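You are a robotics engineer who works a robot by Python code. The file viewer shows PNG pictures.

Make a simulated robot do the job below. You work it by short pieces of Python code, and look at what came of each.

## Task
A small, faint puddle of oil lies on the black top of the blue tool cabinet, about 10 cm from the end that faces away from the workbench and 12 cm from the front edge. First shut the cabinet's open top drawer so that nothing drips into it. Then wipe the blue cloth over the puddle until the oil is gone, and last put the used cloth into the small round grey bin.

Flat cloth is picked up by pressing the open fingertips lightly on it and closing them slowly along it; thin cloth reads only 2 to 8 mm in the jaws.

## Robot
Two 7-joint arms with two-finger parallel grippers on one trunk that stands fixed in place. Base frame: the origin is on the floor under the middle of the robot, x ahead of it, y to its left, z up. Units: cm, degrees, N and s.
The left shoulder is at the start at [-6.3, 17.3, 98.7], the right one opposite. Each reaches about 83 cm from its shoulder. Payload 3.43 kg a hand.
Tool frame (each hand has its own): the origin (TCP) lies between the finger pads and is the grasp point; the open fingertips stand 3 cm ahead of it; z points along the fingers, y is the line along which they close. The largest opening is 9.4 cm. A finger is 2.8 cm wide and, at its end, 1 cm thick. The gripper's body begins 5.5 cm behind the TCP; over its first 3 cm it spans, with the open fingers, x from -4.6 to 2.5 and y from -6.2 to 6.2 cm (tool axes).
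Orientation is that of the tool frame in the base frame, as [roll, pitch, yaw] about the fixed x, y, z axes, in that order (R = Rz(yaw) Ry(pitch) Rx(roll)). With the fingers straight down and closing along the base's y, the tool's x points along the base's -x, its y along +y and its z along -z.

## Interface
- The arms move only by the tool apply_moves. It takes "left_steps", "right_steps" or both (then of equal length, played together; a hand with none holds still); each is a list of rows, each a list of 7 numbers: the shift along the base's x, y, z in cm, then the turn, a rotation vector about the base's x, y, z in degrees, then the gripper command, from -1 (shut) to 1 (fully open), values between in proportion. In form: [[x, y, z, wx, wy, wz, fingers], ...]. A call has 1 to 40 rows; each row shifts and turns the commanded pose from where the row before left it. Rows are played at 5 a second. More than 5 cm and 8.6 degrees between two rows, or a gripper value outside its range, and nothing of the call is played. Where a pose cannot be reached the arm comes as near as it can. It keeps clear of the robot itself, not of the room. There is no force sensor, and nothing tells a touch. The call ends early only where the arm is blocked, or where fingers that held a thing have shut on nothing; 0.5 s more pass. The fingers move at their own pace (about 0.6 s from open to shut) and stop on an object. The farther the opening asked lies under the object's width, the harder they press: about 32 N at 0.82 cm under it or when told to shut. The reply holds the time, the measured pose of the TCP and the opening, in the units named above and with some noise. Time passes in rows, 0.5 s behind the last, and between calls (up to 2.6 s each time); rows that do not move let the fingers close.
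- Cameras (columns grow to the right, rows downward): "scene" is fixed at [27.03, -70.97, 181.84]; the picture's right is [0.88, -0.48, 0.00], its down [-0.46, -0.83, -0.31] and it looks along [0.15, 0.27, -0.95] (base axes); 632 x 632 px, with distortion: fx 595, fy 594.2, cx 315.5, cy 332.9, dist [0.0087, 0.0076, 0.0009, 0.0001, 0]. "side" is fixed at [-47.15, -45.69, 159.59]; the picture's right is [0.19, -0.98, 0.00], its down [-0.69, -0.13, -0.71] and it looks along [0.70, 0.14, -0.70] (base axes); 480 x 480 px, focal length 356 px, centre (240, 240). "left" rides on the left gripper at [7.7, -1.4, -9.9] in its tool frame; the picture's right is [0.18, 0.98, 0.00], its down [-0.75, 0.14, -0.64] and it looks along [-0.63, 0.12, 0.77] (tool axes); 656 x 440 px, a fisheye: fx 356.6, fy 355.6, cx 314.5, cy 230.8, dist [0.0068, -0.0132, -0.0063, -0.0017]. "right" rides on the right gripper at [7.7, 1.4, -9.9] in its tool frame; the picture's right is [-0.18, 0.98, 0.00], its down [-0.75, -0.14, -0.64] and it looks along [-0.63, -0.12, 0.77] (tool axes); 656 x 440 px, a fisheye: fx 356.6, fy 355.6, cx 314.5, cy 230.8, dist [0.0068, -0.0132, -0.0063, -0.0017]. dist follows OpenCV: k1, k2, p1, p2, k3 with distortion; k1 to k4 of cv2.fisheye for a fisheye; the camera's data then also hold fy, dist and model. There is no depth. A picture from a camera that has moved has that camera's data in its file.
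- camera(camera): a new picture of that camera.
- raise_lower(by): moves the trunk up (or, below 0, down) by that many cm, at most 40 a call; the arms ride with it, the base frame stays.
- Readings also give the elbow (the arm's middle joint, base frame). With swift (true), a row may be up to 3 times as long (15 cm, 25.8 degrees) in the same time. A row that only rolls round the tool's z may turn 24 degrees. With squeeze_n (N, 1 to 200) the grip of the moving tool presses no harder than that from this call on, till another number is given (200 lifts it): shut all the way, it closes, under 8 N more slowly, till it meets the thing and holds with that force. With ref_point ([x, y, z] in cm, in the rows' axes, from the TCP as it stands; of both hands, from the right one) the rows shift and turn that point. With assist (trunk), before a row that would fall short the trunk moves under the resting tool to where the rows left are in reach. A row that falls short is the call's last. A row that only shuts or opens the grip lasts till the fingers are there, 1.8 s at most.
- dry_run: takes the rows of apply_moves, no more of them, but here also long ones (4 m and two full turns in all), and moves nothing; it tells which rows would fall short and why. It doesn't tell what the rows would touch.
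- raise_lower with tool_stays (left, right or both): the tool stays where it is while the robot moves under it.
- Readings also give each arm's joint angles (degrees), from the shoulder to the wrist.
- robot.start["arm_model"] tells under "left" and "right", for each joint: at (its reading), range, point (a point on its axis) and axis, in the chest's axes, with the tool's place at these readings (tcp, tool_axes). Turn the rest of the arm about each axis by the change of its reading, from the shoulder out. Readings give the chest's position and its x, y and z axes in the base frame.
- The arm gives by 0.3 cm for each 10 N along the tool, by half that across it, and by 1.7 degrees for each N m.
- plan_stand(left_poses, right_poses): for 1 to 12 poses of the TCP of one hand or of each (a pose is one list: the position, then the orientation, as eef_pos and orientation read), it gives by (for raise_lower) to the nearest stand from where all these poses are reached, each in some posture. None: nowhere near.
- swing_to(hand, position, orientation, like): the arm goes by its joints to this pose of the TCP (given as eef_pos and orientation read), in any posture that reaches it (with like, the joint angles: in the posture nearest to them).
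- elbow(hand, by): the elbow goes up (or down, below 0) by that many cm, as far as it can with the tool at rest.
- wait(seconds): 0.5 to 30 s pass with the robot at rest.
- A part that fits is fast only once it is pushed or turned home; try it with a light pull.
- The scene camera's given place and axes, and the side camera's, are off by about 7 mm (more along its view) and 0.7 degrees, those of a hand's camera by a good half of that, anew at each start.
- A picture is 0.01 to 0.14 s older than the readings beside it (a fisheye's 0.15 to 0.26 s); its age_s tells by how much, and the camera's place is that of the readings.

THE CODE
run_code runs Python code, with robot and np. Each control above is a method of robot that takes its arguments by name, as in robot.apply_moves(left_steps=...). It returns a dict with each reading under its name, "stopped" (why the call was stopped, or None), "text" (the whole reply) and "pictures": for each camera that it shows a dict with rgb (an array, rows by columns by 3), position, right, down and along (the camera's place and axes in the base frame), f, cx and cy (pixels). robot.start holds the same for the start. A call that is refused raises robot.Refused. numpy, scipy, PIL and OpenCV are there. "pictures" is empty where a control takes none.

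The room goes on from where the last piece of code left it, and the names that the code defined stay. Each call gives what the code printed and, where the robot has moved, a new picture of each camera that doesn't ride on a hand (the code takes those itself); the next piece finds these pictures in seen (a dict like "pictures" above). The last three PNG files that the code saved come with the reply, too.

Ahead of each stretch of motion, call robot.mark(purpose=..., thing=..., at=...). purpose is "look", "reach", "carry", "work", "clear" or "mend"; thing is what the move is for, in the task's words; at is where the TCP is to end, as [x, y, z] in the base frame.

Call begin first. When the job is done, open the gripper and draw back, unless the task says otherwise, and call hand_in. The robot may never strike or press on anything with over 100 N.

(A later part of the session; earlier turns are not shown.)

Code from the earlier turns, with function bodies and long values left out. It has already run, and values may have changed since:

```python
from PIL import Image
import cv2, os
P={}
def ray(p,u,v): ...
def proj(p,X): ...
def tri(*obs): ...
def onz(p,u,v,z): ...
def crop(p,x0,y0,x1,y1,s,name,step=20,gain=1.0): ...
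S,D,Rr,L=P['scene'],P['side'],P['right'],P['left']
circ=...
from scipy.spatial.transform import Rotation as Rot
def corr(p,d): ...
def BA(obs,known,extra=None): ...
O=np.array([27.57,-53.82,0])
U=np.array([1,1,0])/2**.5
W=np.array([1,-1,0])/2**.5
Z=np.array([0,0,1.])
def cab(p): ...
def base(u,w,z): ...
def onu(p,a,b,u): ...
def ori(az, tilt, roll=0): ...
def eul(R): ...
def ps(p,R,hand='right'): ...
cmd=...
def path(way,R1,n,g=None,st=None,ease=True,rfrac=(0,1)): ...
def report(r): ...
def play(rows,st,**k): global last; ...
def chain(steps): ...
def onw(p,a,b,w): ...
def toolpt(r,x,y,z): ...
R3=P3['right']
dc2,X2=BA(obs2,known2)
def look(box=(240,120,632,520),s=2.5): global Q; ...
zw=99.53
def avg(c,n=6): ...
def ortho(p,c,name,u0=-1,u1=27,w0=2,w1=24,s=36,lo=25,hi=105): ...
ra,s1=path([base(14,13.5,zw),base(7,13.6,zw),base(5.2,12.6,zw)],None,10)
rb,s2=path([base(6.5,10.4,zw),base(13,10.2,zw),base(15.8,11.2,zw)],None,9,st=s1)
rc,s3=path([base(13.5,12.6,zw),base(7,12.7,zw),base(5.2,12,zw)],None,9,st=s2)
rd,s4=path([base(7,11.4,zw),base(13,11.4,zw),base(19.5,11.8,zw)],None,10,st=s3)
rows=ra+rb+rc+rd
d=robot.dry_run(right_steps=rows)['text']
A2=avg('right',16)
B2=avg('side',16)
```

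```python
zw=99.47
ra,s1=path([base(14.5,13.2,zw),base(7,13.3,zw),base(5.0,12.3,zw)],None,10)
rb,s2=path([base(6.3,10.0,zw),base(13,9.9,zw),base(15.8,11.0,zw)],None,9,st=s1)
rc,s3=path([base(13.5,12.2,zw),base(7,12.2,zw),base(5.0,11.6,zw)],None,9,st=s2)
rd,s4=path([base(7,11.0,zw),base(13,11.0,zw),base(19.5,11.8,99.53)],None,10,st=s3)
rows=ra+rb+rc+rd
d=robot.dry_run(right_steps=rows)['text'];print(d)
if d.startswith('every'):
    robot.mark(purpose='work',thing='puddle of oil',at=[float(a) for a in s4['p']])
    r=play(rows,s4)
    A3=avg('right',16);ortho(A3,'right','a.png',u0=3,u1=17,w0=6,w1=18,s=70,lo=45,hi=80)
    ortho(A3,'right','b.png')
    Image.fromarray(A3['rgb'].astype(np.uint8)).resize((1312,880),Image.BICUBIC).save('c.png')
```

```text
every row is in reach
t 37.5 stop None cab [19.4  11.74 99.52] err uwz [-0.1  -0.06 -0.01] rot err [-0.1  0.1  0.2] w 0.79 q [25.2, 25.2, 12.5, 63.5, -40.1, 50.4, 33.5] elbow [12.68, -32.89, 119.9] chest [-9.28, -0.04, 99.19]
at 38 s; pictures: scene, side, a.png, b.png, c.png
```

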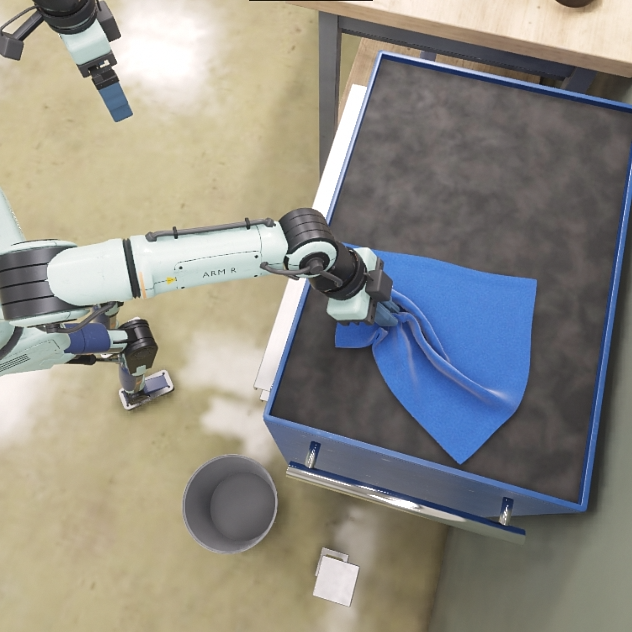

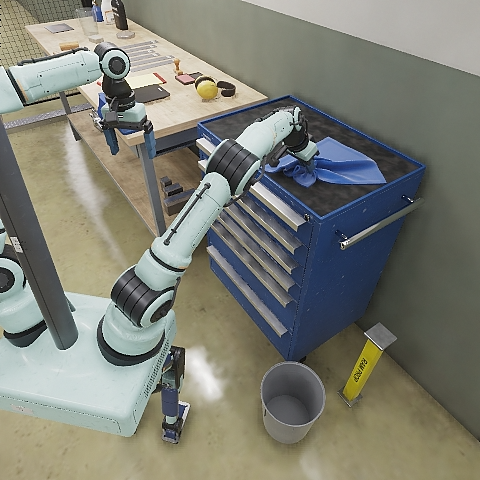

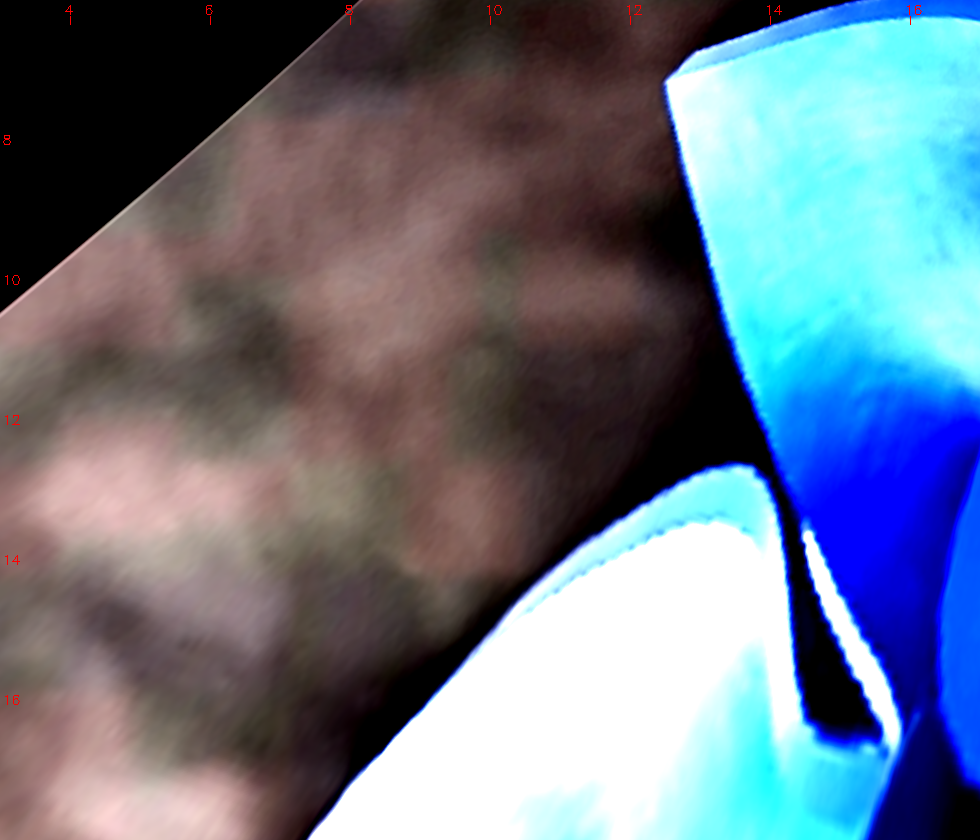

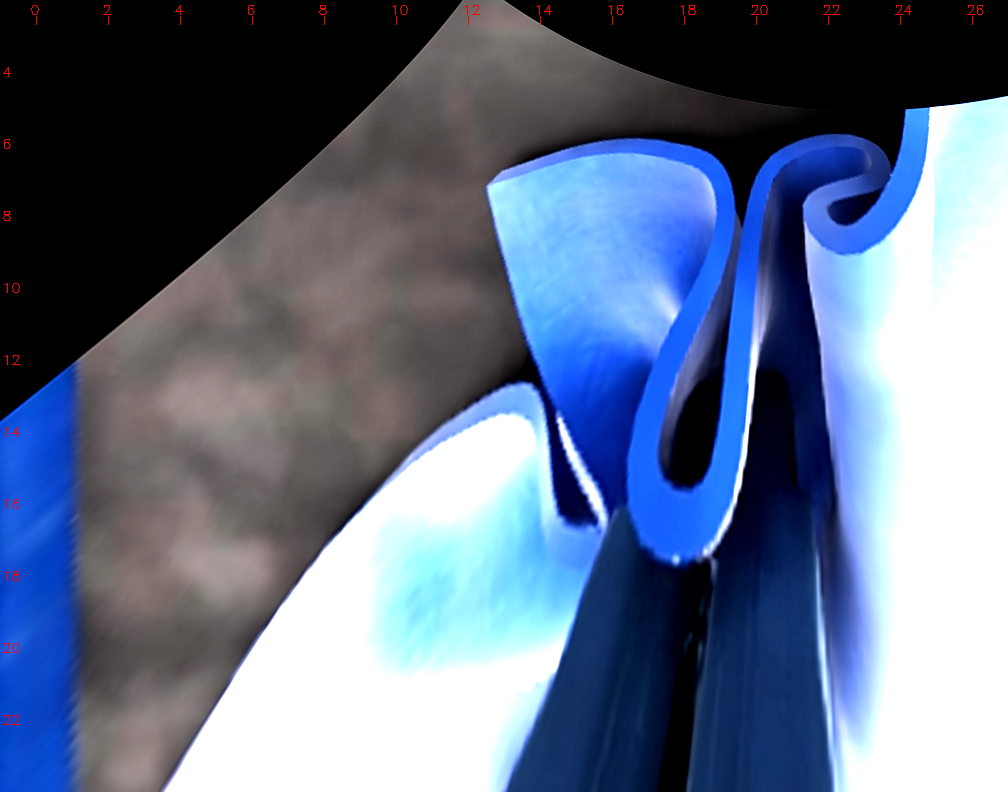

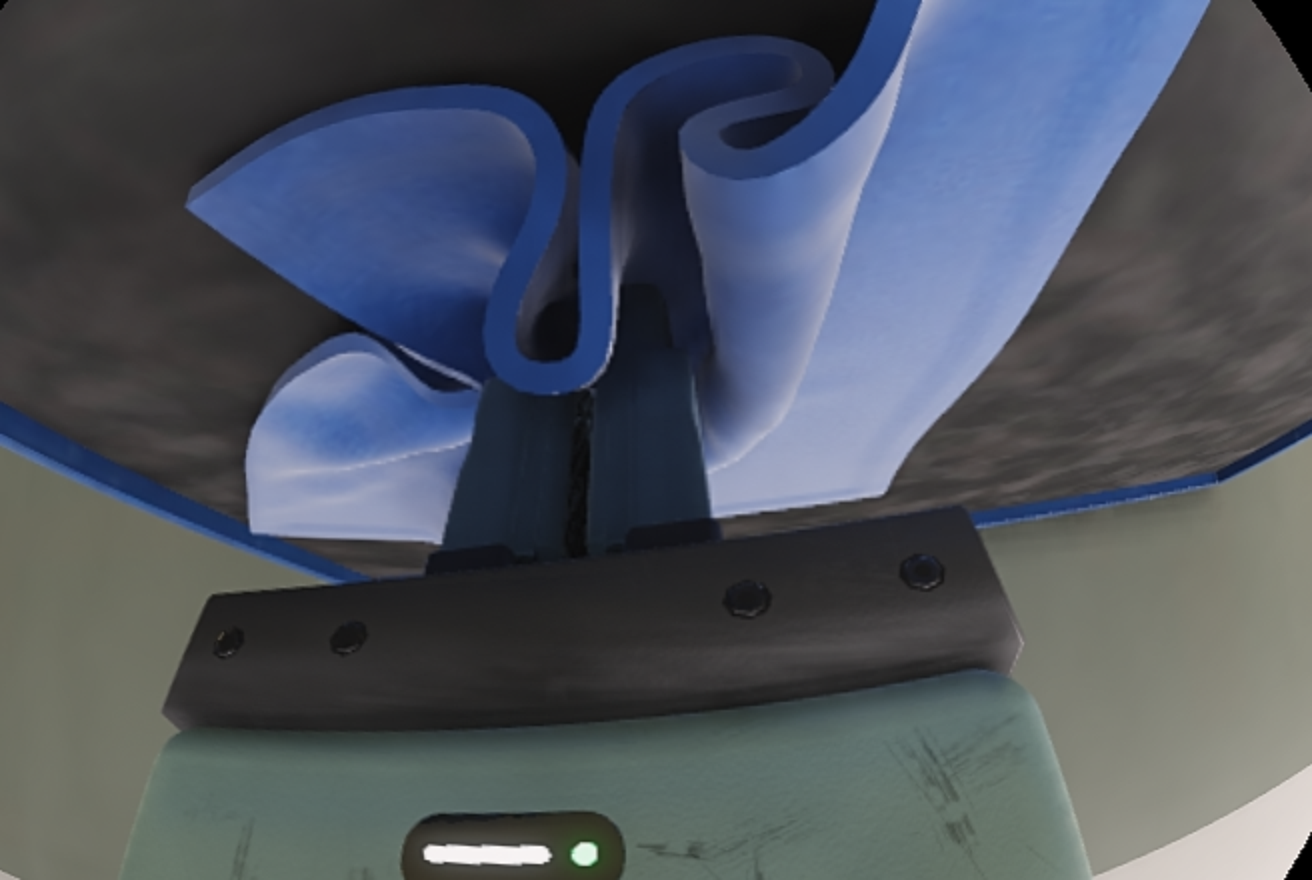

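```python
def oarr(p,c,u0=4,u1=15,w0=7,w1=17,s=30):
    pc=corr(p,dc2[c]);uu,ww=np.meshgrid(np.arange(u0,u1,1/s),np.arange(w0,w1,1/s))
    Xs=O+uu.reshape(-1,1)*U+ww.reshape(-1,1)*W+96.1*Z
    m=proj(pc,Xs).reshape(uu.shape+(2,)).astype(np.float32)
    return cv2.remap(p['rgb'].astype(np.float32),m[...,0],m[...,1],cv2.INTER_CUBIC)
def valid(a):return cv2.erode(((a[...,2]<a[...,0]+4)&(a[...,0]>40)).astype(np.uint8),np.ones((17,17),np.uint8))
def align(a,b):
    M=np.eye(2,3,dtype=np.float32);M[0,2]=-6
    _,M=cv2.findTransformECC(a[...,2].copy(),b[...,2].copy(),M,cv2.MOTION_AFFINE,(3,200,1e-6),valid(a)&valid(b),5)
    return cv2.warpAffine(b,M,a.shape[1::-1],flags=cv2.INTER_CUBIC+cv2.WARP_INVERSE_MAP)
a2=oarr(A2,'right');a3=align(a2,oarr(A3,'right'))
Df=a2-a3;v=(valid(a2)&valid(a3))>0
hp=lambda x:cv2.GaussianBlur(x,(0,0),1.5)-cv2.GaussianBlur(x,(0,0),4)
for ch in range(2):
    h=hp(Df[...,ch]);k=v&(np.abs(h)>0.15);print(ch,(hp(a3[...,ch])[k]*h[k]).sum()/(h[k]**2).sum())
print(Df[130:170,130:200].mean((0,1)),Df[40:70,130:200].mean((0,1)))
im=np.hstack([np.clip(Df*25+100,0,255)*v[...,None],np.clip(hp(a2)*150+128,0,255)*v[...,None],np.clip(hp(a3)*150+128,0,255)*v[...,None]]).astype(np.uint8)
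Image.fromarray(im).resize((1485,450)).save('a.png')
```

```text
0 -0.39910036
1 -0.4202311
[2.767772  2.6325994 1.9735022] [-0.18516366 -0.19417068 -0.20038287]
at 38 s; pictures: a.png
```

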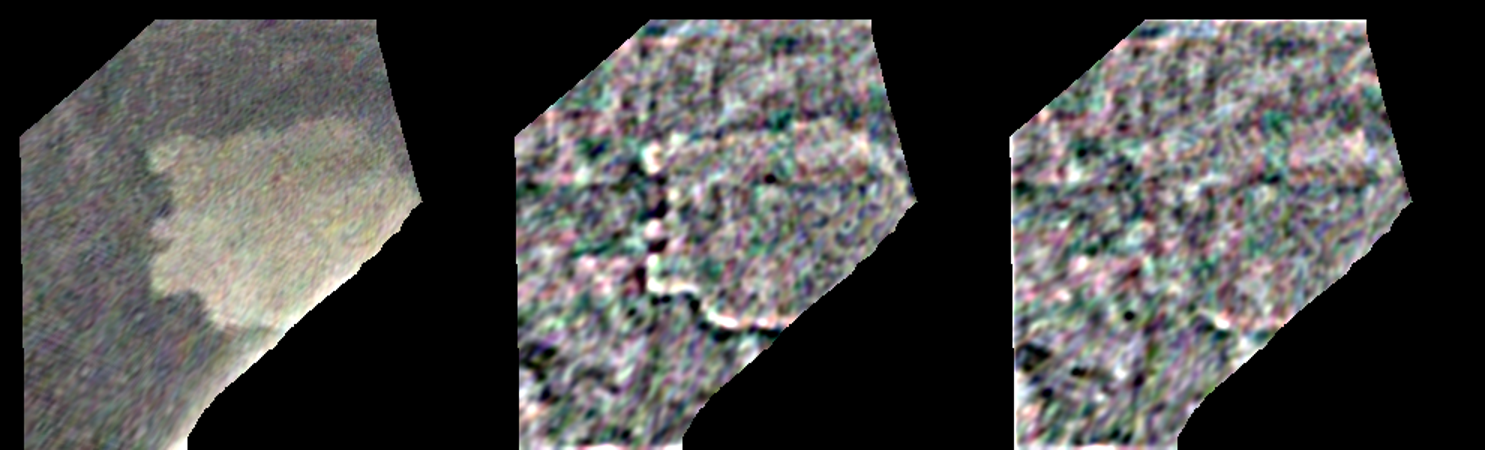

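```python
zw=99.44
ra,s1=path([base(14.5,13.5,zw),base(5.8,13.6,zw)],None,10)
Rh=ori(-42,58)
rb,s2=path([base(6,13,108),base(6,10,124),base(3,3,134),base(-5,-6,133)],Rh,17,st=s1,rfrac=(0.1,0.8))
print(np.array(rb).round(1))
print(robot.dry_run(right_steps=ra+rb)['text'])
def coarse(rows,k):
    out=[]
    for i in range(0,len(rows),k):
        b=np.array(rows[i:i+k]);R=Rot.identity()
        for x in b:R=Rot.from_rotvec(x[3:6],degrees=True)*R
        out.append([float(a) for a in np.r_[b[:,:3].sum(0),R.as_rotvec(degrees=True),b[-1,6]]])
    return out
for az,t in [(-55,15),(-65,20),(-65,30)]:
    Rb=ori(az,t)
    rc,s3=path([[11,-54,120],[10,-54.8,100],[10,-54.8,70]],Rb,24,st=s2)
    rd,s4=path([[10,-54.8,34]],None,12,st=s3,ease=False)
    print(az,t,robot.dry_run(right_steps=coarse(ra,5)+coarse(rb,3)+coarse(rc,2)+rd)['text'])
```

```text
[[-0.   0.   1.   0.   0.   0.  -1. ]
 [-0.   0.1  1.7  0.   0.   0.  -1. ]
 [-0.1  0.1  2.3 -0.  -0.  -0.  -1. ]
 [-0.1  0.2  2.8 -1.4 -1.6 -0.2 -1. ]
 [-0.2  0.3  3.3 -1.6 -1.8 -0.2 -1. ]
 [-0.3  0.4  3.7 -1.8 -2.1 -0.2 -1. ]
 [-0.5  0.5  4.  -1.9 -2.2 -0.2 -1. ]
 [-0.7  0.6  3.9 -2.  -2.3 -0.2 -1. ]
 [-1.   0.8  3.9 -2.  -2.4 -0.2 -1. ]
 [-2.   1.1  4.3 -2.  -2.3 -0.2 -1. ]
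 [-2.6  1.   3.1 -1.9 -2.2 -0.2 -1. ]
 [-2.6  0.5  0.7 -1.8 -2.1 -0.2 -1. ]
 [-2.8  0.3 -0.  -0.5 -0.6 -0.1 -1. ]
 [-2.8  0.2 -0.2  0.   0.   0.  -1. ]
 [-2.5  0.1 -0.3  0.   0.   0.  -1. ]
 [-1.9  0.  -0.3  0.   0.   0.  -1. ]
 [-1.2  0.  -0.2  0.   0.   0.  -1. ]]
every row is in reach
-55 15 every row is in reach
-65 20 every row is in reach
-65 30 every row is in reach
at 38 s; pictures: scene, side
```

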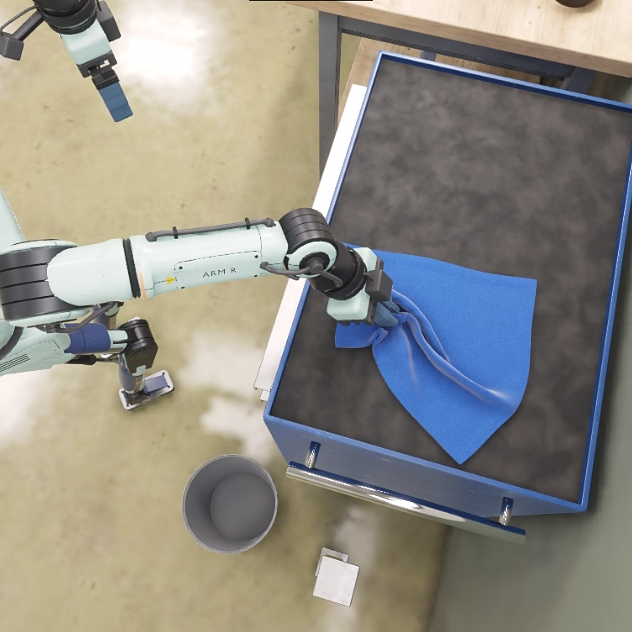

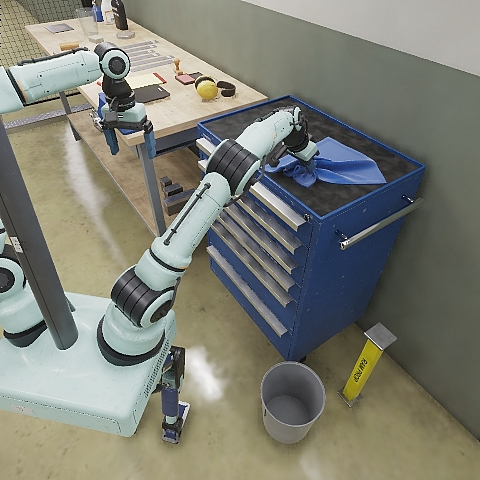

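```python
robot.mark(purpose='work',thing='puddle of oil',at=[float(a) for a in s1['p']])
r=play(ra,s1)
rb,s2=path([base(6,13,108),base(6,10,124),base(3,3,134),base(-10,-9.5,132)],Rh,20,rfrac=(0.1,0.72))
d=robot.dry_run(right_steps=rb)['text'];print(d)
if d.startswith('every') and r['stopped'] is None:
    robot.mark(purpose='carry',thing='used cloth',at=[float(a) for a in s2['p']])
    r=play(rb,s2)
    Sa=avg('scene',10);ortho(Sa,'scene','a.png',u0=-1,u1=33,w0=0,w1=28,s=30,lo=55,hi=125)
    q=robot.camera(camera='right')['pictures']['right'];Image.fromarray(q['rgb']).save('b.png')
    q=robot.camera(camera='left')['pictures']['left'];Image.fromarray(q['rgb']).save('c.png')
```

```text
t 40.0 stop None cab [ 6.04 13.66 99.54] err uwz [0.24 0.06 0.1 ] rot err [ 0.  -0.1  0.5] w 0.79 q [44.7, 20.1, 15.7, 66.7, -24.7, 44.4, 12.3] elbow [8.04, -36.11, 121.07] chest [-9.25, -0.01, 99.19]
every row is in reach
t 44.5 stop None cab [ -9.99  -9.48 131.73] err uwz [ 0.01  0.02 -0.27] rot err [0.  0.1 0.2] w 0.78 q [32.7, -33.5, -12.1, 82.8, -3.1, 52.0, -13.8] elbow [-14.41, -20.42, 130.16] chest [-9.24, -0.05, 99.23]
at 48 s; pictures: scene, side, a.png, b.png, c.png
```

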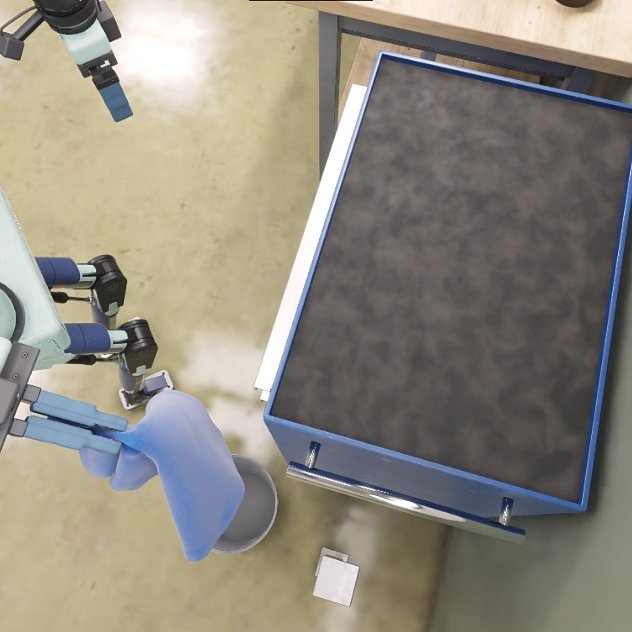

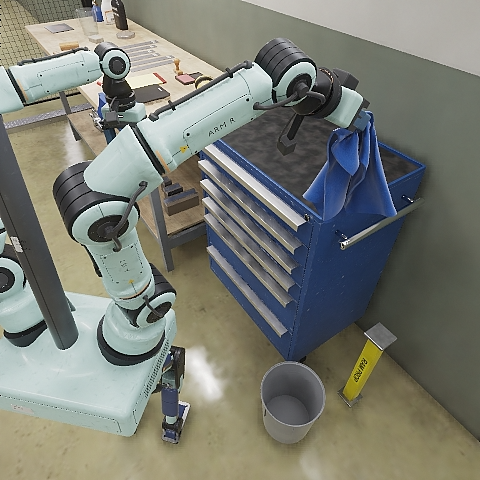

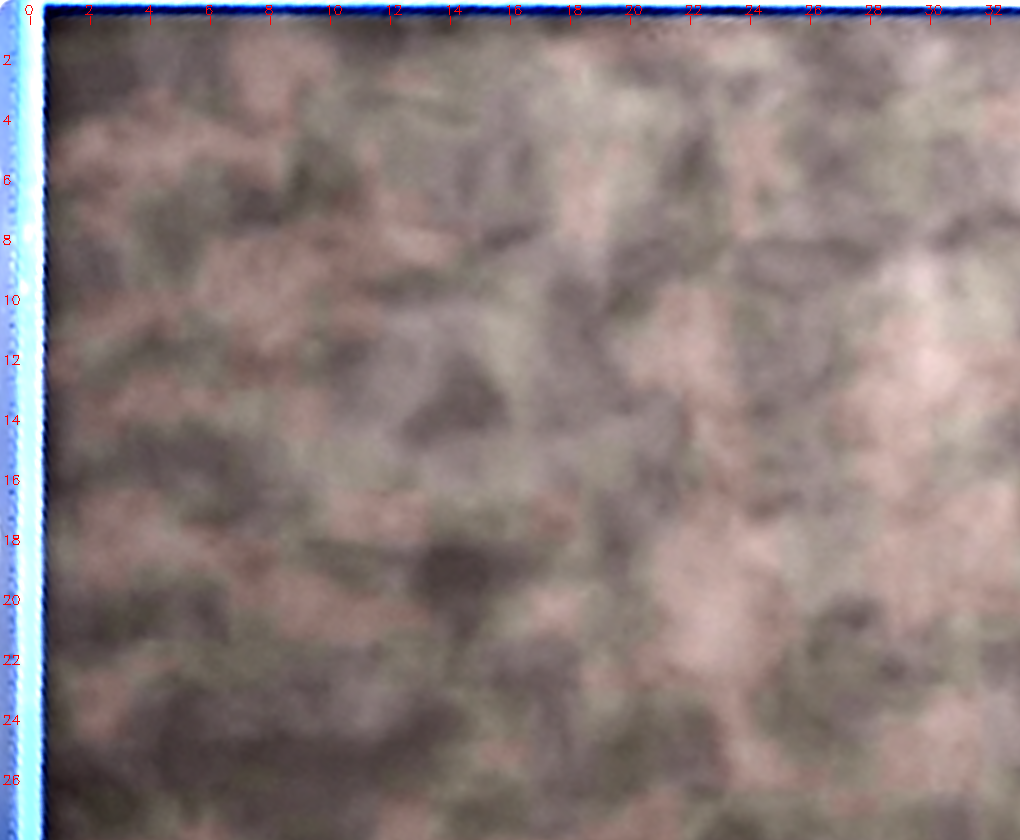

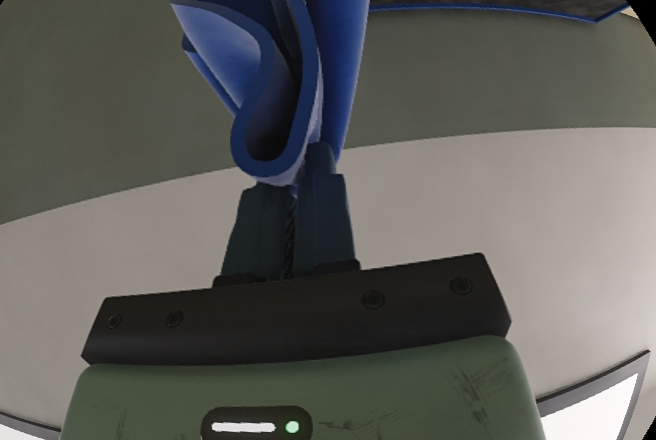

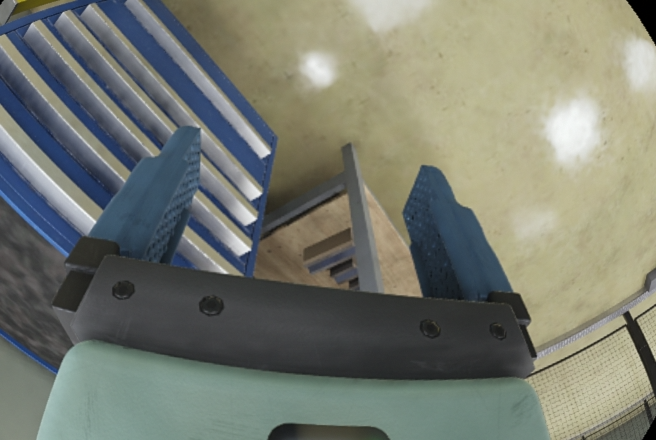

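```python
Sc,Dc=corr(S,dc2['scene']),corr(D,dc2['side'])
print(r['right_eef_pos'],tri((Sc,195,560),(Dc,395,214)),tri((Sc,160,392),(Dc,303,196)))
Rb=ori(-50,18)
rc,s3=path([[10.5,-53.5,120],[9,-53.5,100],[9,-53.5,70]],Rb,22,rfrac=(0,0.8))
print(np.abs(np.array(rc)).max(0))
d=robot.dry_run(right_steps=rc)['text'];print(d)
if d.startswith('every'):
    robot.mark(purpose='carry',thing='used cloth',at=[float(a) for a in s3['p']])
    r=play(rc,s3)
    Q={c:robot.camera(camera=c)['pictures'][c] for c in ['right','scene','side']}
    Image.fromarray(Q['right']['rgb']).resize((1312,880),Image.BICUBIC).save('a.png')
    crop(Q['scene'],100,380,320,600,4,'b.png')
    crop(Q['side'],230,230,400,460,4,'c.png')
```

```text
[13.8, -54.18, 131.73] (array([ 13.47, -66.98, 112.07]), [0.0, 0.0]) (array([ 17.66, -47.86, 110.87]), [0.11, 0.11])
[0.67860352 0.15410717 4.05551578 2.33003411 2.25008778 0.62079304
 1.        ]
every row is in reach
t 53.5 stop None cab [-12.76 -13.44  69.93] err uwz [ 0.14 -0.08 -0.07] rot err [ 0.1 -0.1  0.1] w 0.79 q [29.9, 32.7, -46.3, 126.1, 115.2, 29.4, -123.4] elbow [12.02, -37.53, 116.26] chest [-9.22, -0.05, 99.26]
at 55 s; pictures: scene, side, a.png, b.png, c.png
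```

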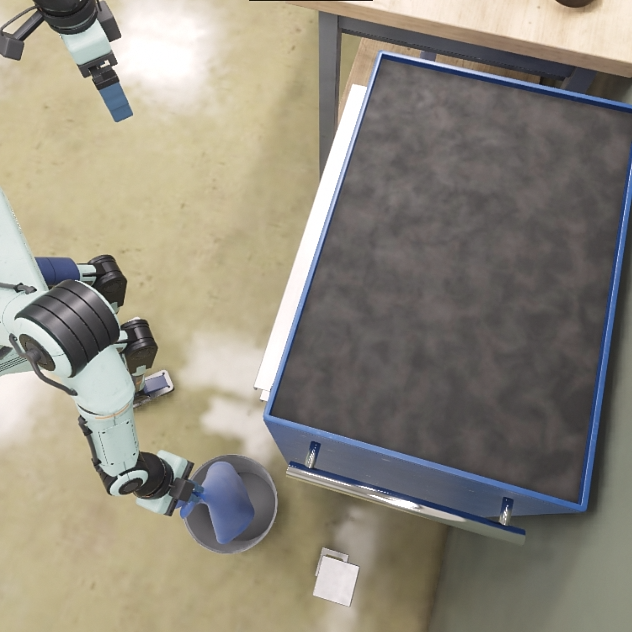

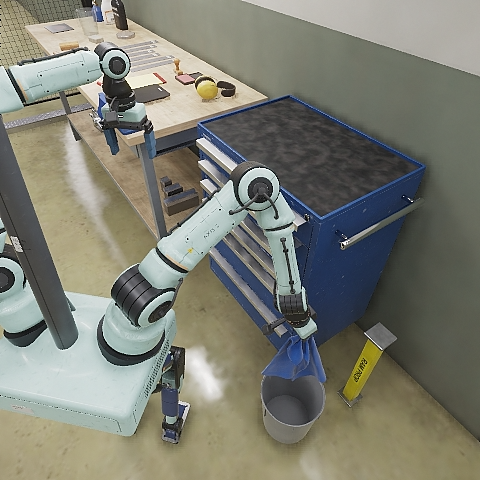

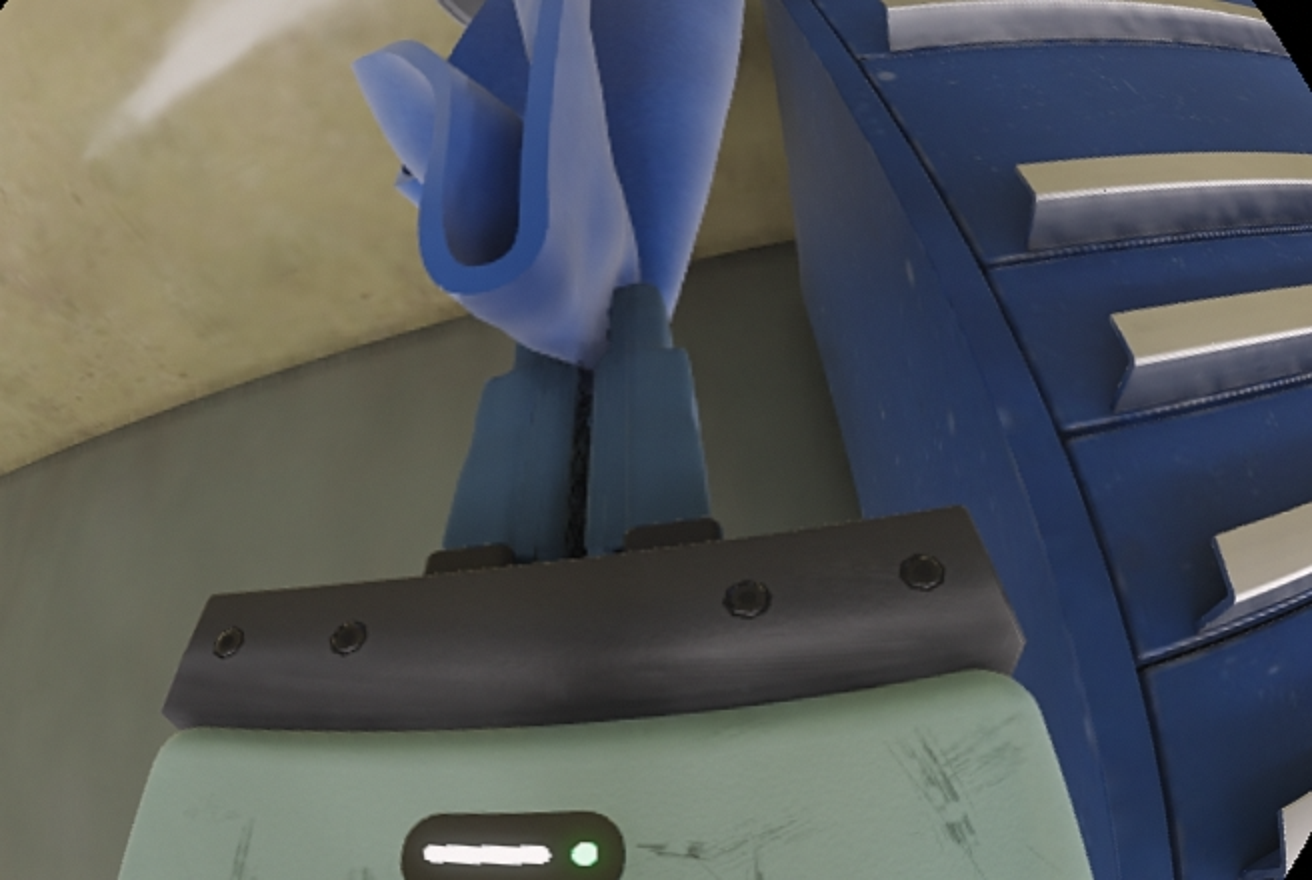

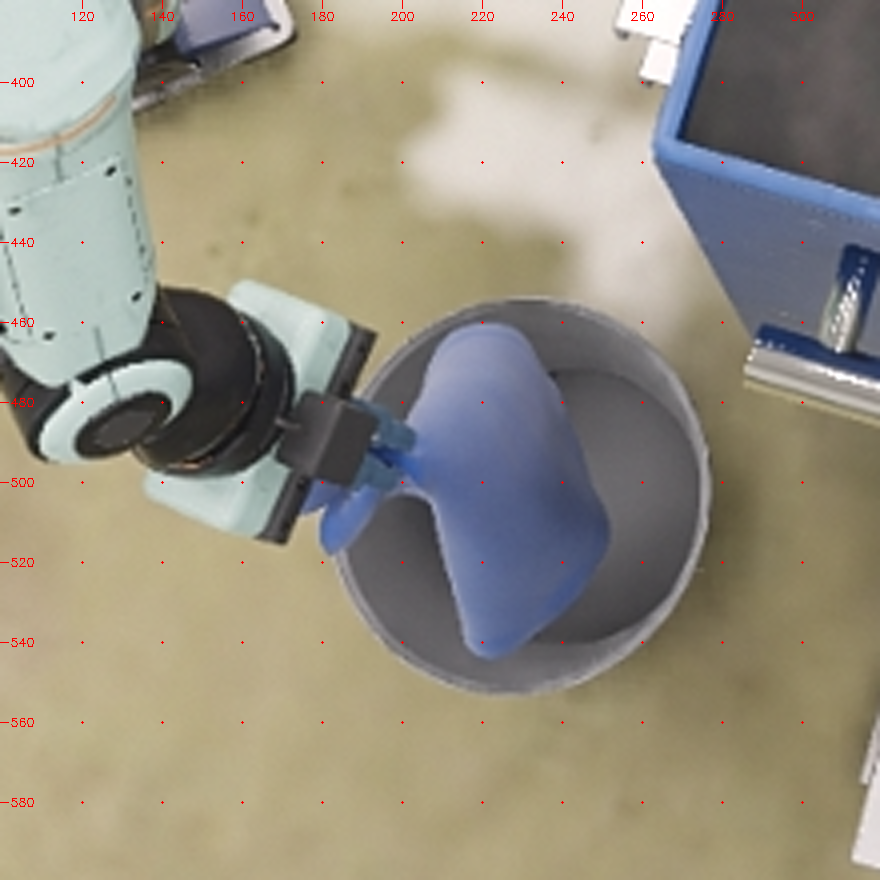

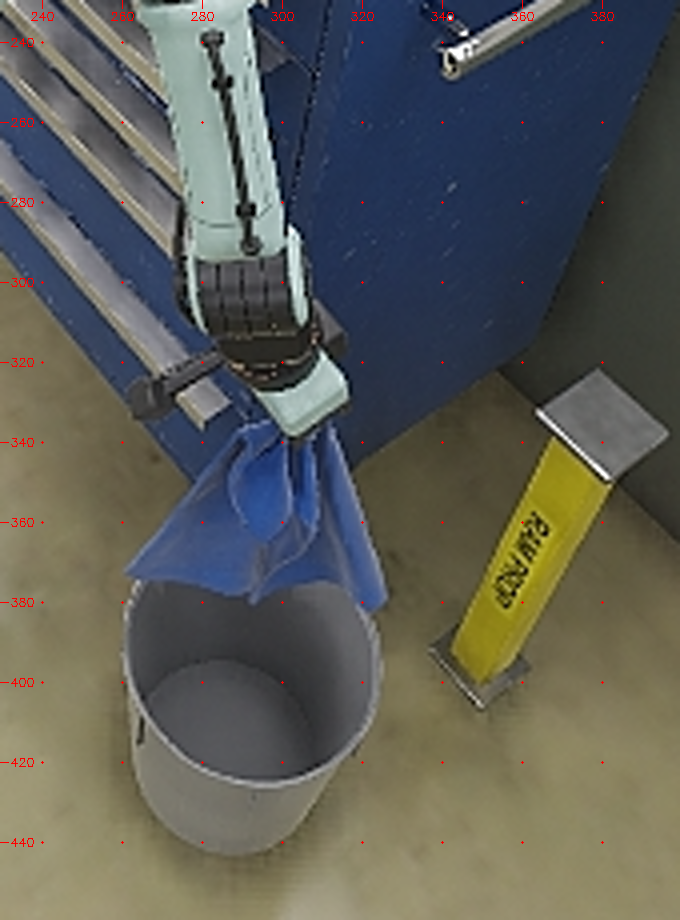

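```python
print('right',tri((Sc,222,543),(Dc,326,380)))
print('left',tri((Sc,215,461),(Dc,261,372.5)),tri((Sc,222,460),(Dc,261,372.5)))
print('tip',tri((Sc,251,512),(Dc,293,380)))
for z in (35,40,45,50,55):
    a=onz(Dc,261,372.5,z);b=onz(Dc,293,380,z);c=onz(Sc,251,512,z);e=onz(Sc,220,460,z)
    print(z,a,proj(Sc,a).round(),'|',b,proj(Sc,b).round(),'|',c,proj(Dc,c).round(),'|',e,proj(Dc,e).round())
for z in [26,27]:
    a=np.array([onz(Sc,u,v,z) for u,v in [(182,503),(277.5,500),(233,454),(227,553),(195,470),(264,535)]])
    b=np.array([onz(Dc,u,v,z) for u,v in [(260,390),(325,396),(290,360.5),(296,426.5),(270,414),(313,370.5)]])
    print(z,circ(a),circ(b))
for z in (38,34,31):
    rd,s4=path([[8,-53,55],[8.2,-53.2,z]],None,14)
    print(z,robot.dry_run(right_steps=rd)['text'])
```

```text
right (array([  6.99, -63.8 ,  46.59]), [0.27, 0.27])
left (array([ 12.06, -43.7 ,  31.77]), [1.14, 1.14]) (array([ 13.43, -43.73,  28.79]), [1.24, 1.24])
tip (array([ 14.08, -57.2 ,  25.52]), [2.31, 2.31])
35 [ 10.89 -42.69  35.  ] [[206. 454.]] | [ 10.29 -54.33  35.  ] [[225. 499.]] | [ 14.36 -60.1   35.  ] [[310. 372.]] | [ 13.29 -45.75  35.  ] [[270. 368.]]
40 [  8.55 -42.82  40.  ] [[193. 457.]] | [  7.96 -53.99  40.  ] [[212. 501.]] | [ 14.79 -60.45  40.  ] [[313. 365.]] | [ 13.76 -46.59  40.  ] [[274. 361.]]
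45 [  6.2  -42.94  45.  ] [[179. 460.]] | [  5.64 -53.65  45.  ] [[197. 505.]] | [ 15.23 -60.8   45.  ] [[316. 357.]] | [ 14.23 -47.43  45.  ] [[277. 353.]]
50 [  3.85 -43.07  50.  ] [[164. 464.]] | [  3.32 -53.31  50.  ] [[182. 508.]] | [ 15.66 -61.15  50.  ] [[319. 349.]] | [ 14.7  -48.27  50.  ] [[281. 345.]]
55 [  1.51 -43.2   55.  ] [[148. 467.]] | [  1.   -52.97  55.  ] [[166. 511.]] | [ 16.1  -61.51  55.  ] [[323. 340.]] | [ 15.17 -49.11  55.  ] [[285. 336.]]
26 (array([  9.9, -54.7]), np.float64(12.0)) (array([ 10.1, -55. ]), np.float64(12.1))
27 (array([ 10.1, -54.8]), np.float64(11.9)) (array([  9.7, -55. ]), np.float64(12.0))
38 every row is in reach
34 every row is in reach
31 every row is in reach
at 55 s; pictures: scene, side
```

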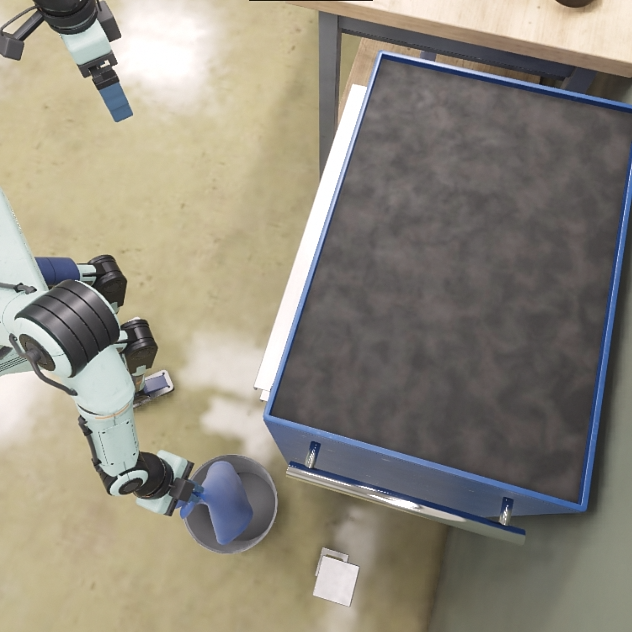

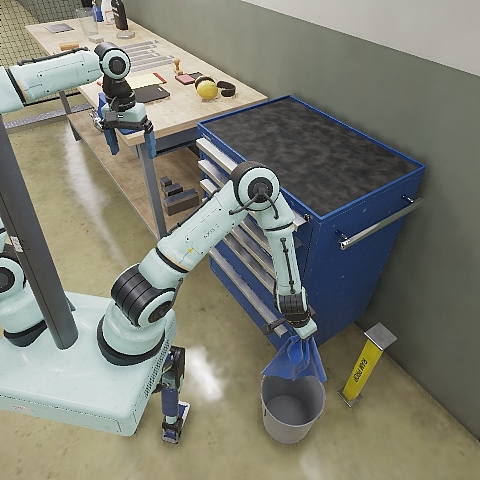

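```python
rd,s4=path([[11.2,-54.3,60],[12.0,-54.9,51],[12.5,-56.0,46],[11.8,-55.6,41],[9.8,-54.4,31.5]],None,20)
d=robot.dry_run(right_steps=rd)['text'];print(d)
if d.startswith('every'):
    robot.mark(purpose='carry',thing='used cloth',at=[float(a) for a in s4['p']])
    r=play(rd,s4)
    Q={c:robot.camera(camera=c)['pictures'][c] for c in ['right','scene','side']}
    Image.fromarray(Q['right']['rgb']).resize((1312,880),Image.BICUBIC).save('a.png')
    crop(Q['scene'],100,380,320,600,4,'b.png')
    crop(Q['side'],230,300,400,460,5,'c.png')
```

```text
every row is in reach
t 59.5 stop None cab [-13.   -12.08  31.37] err uwz [-0.03  0.07 -0.13] rot err [ 0.1 -0.1  0.1] w 0.79 q [52.2, 102.2, -31.8, 51.1, 132.7, 22.4, -115.6] elbow [8.41, -38.06, 78.48] chest [-9.24, 0.08, 99.36]
at 60 s; pictures: scene, side, a.png, b.png, c.png
```

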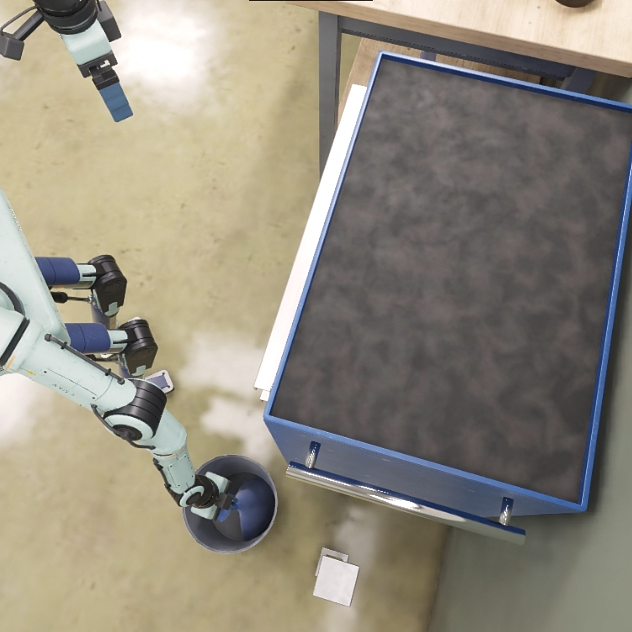

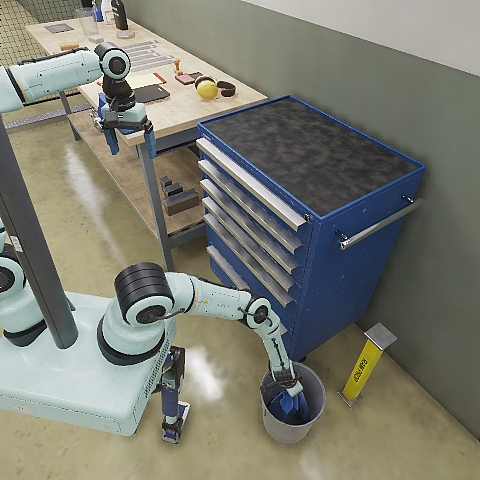

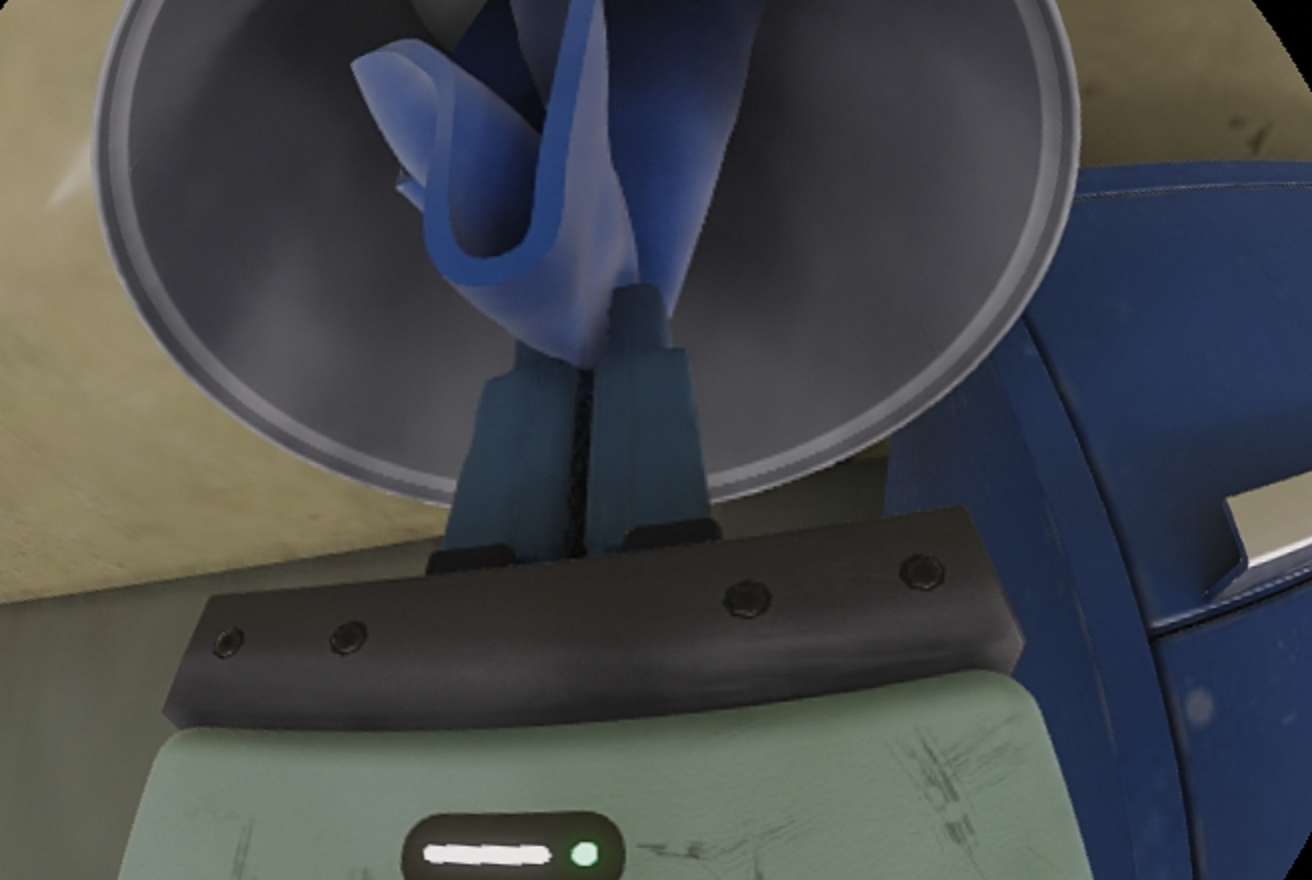

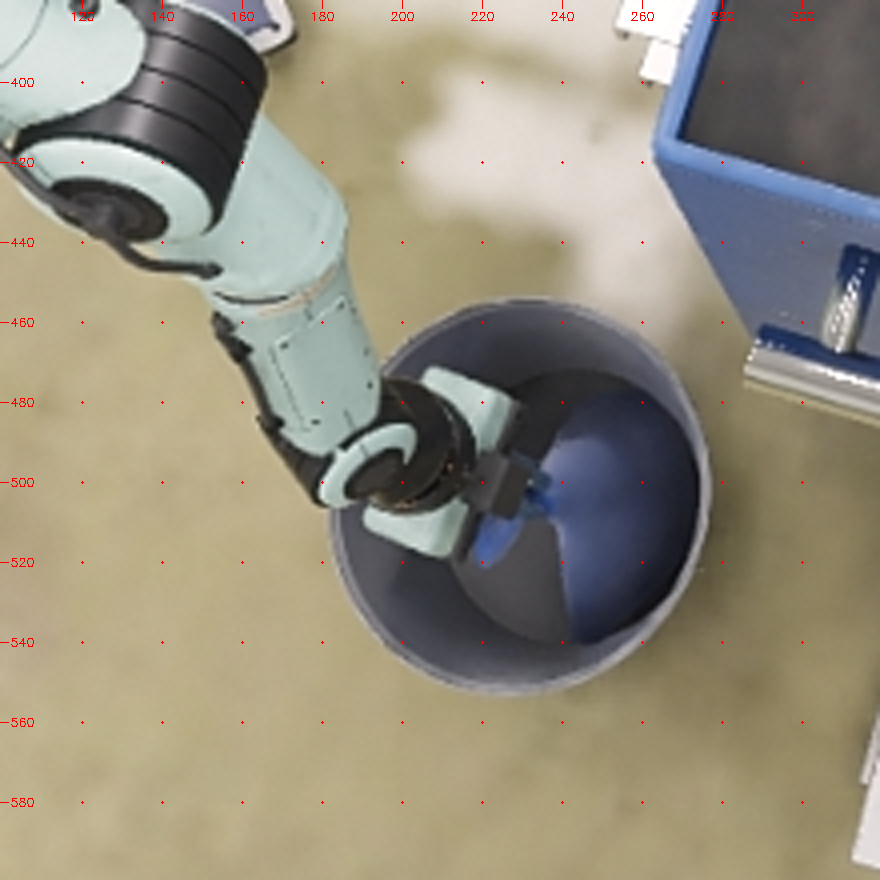

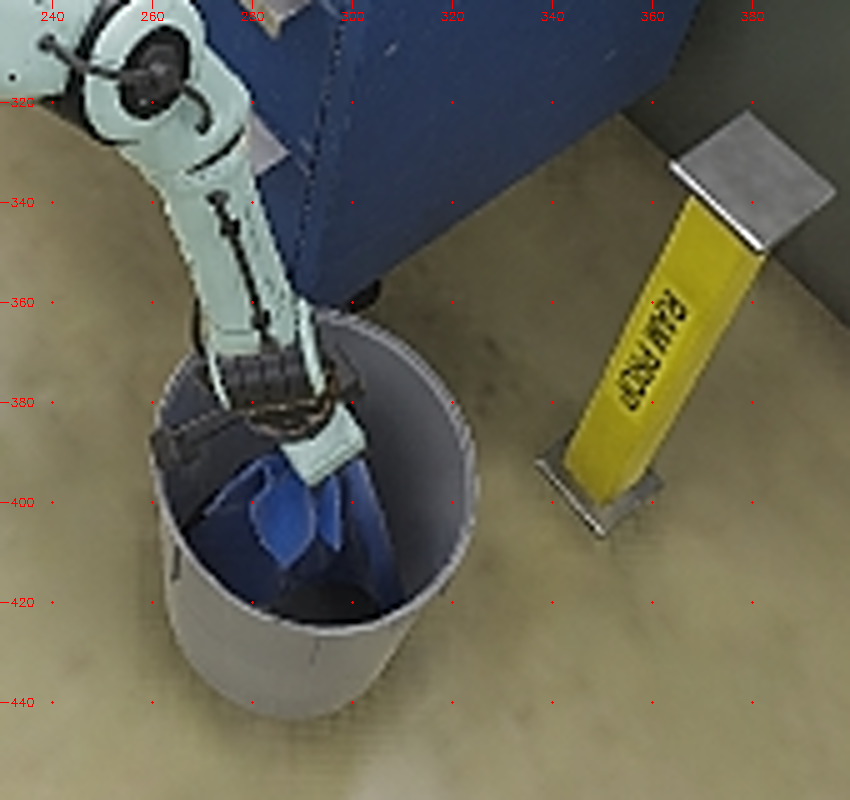

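```python
so=dict(cmd);so['g']=1.0
re_,s5=path([[7,-50,62]],None,11,st=so)
rows=[[0,0,0,0,0,0,1.0]]+re_
d=robot.dry_run(right_steps=rows)['text'];print(d)
if d.startswith('every'):
    robot.mark(purpose='clear',thing='used cloth',at=[float(a) for a in s5['p']])
    r=play(rows,s5)
    Q={c:robot.camera(camera=c)['pictures'][c] for c in ['right','scene','side']}
    Image.fromarray(Q['right']['rgb']).save('a.png')
    crop(Q['scene'],170,300,420,570,4,'b.png')
    crop(Q['side'],220,160,420,460,3.5,'c.png')
```

```text
every row is in reach
t 63.2 stop None cab [-11.74 -17.34  61.87] err uwz [ 0.11 -0.09 -0.13] rot err [ 0.1 -0.1  0.1] w 9.39 q [28.7, 52.6, -48.1, 127.4, 134.8, 45.6, -133.3] elbow [17.4, -37.8, 106.59] chest [-9.34, -0.13, 99.16]
at 63 s; pictures: scene, side, a.png, b.png, c.png
```

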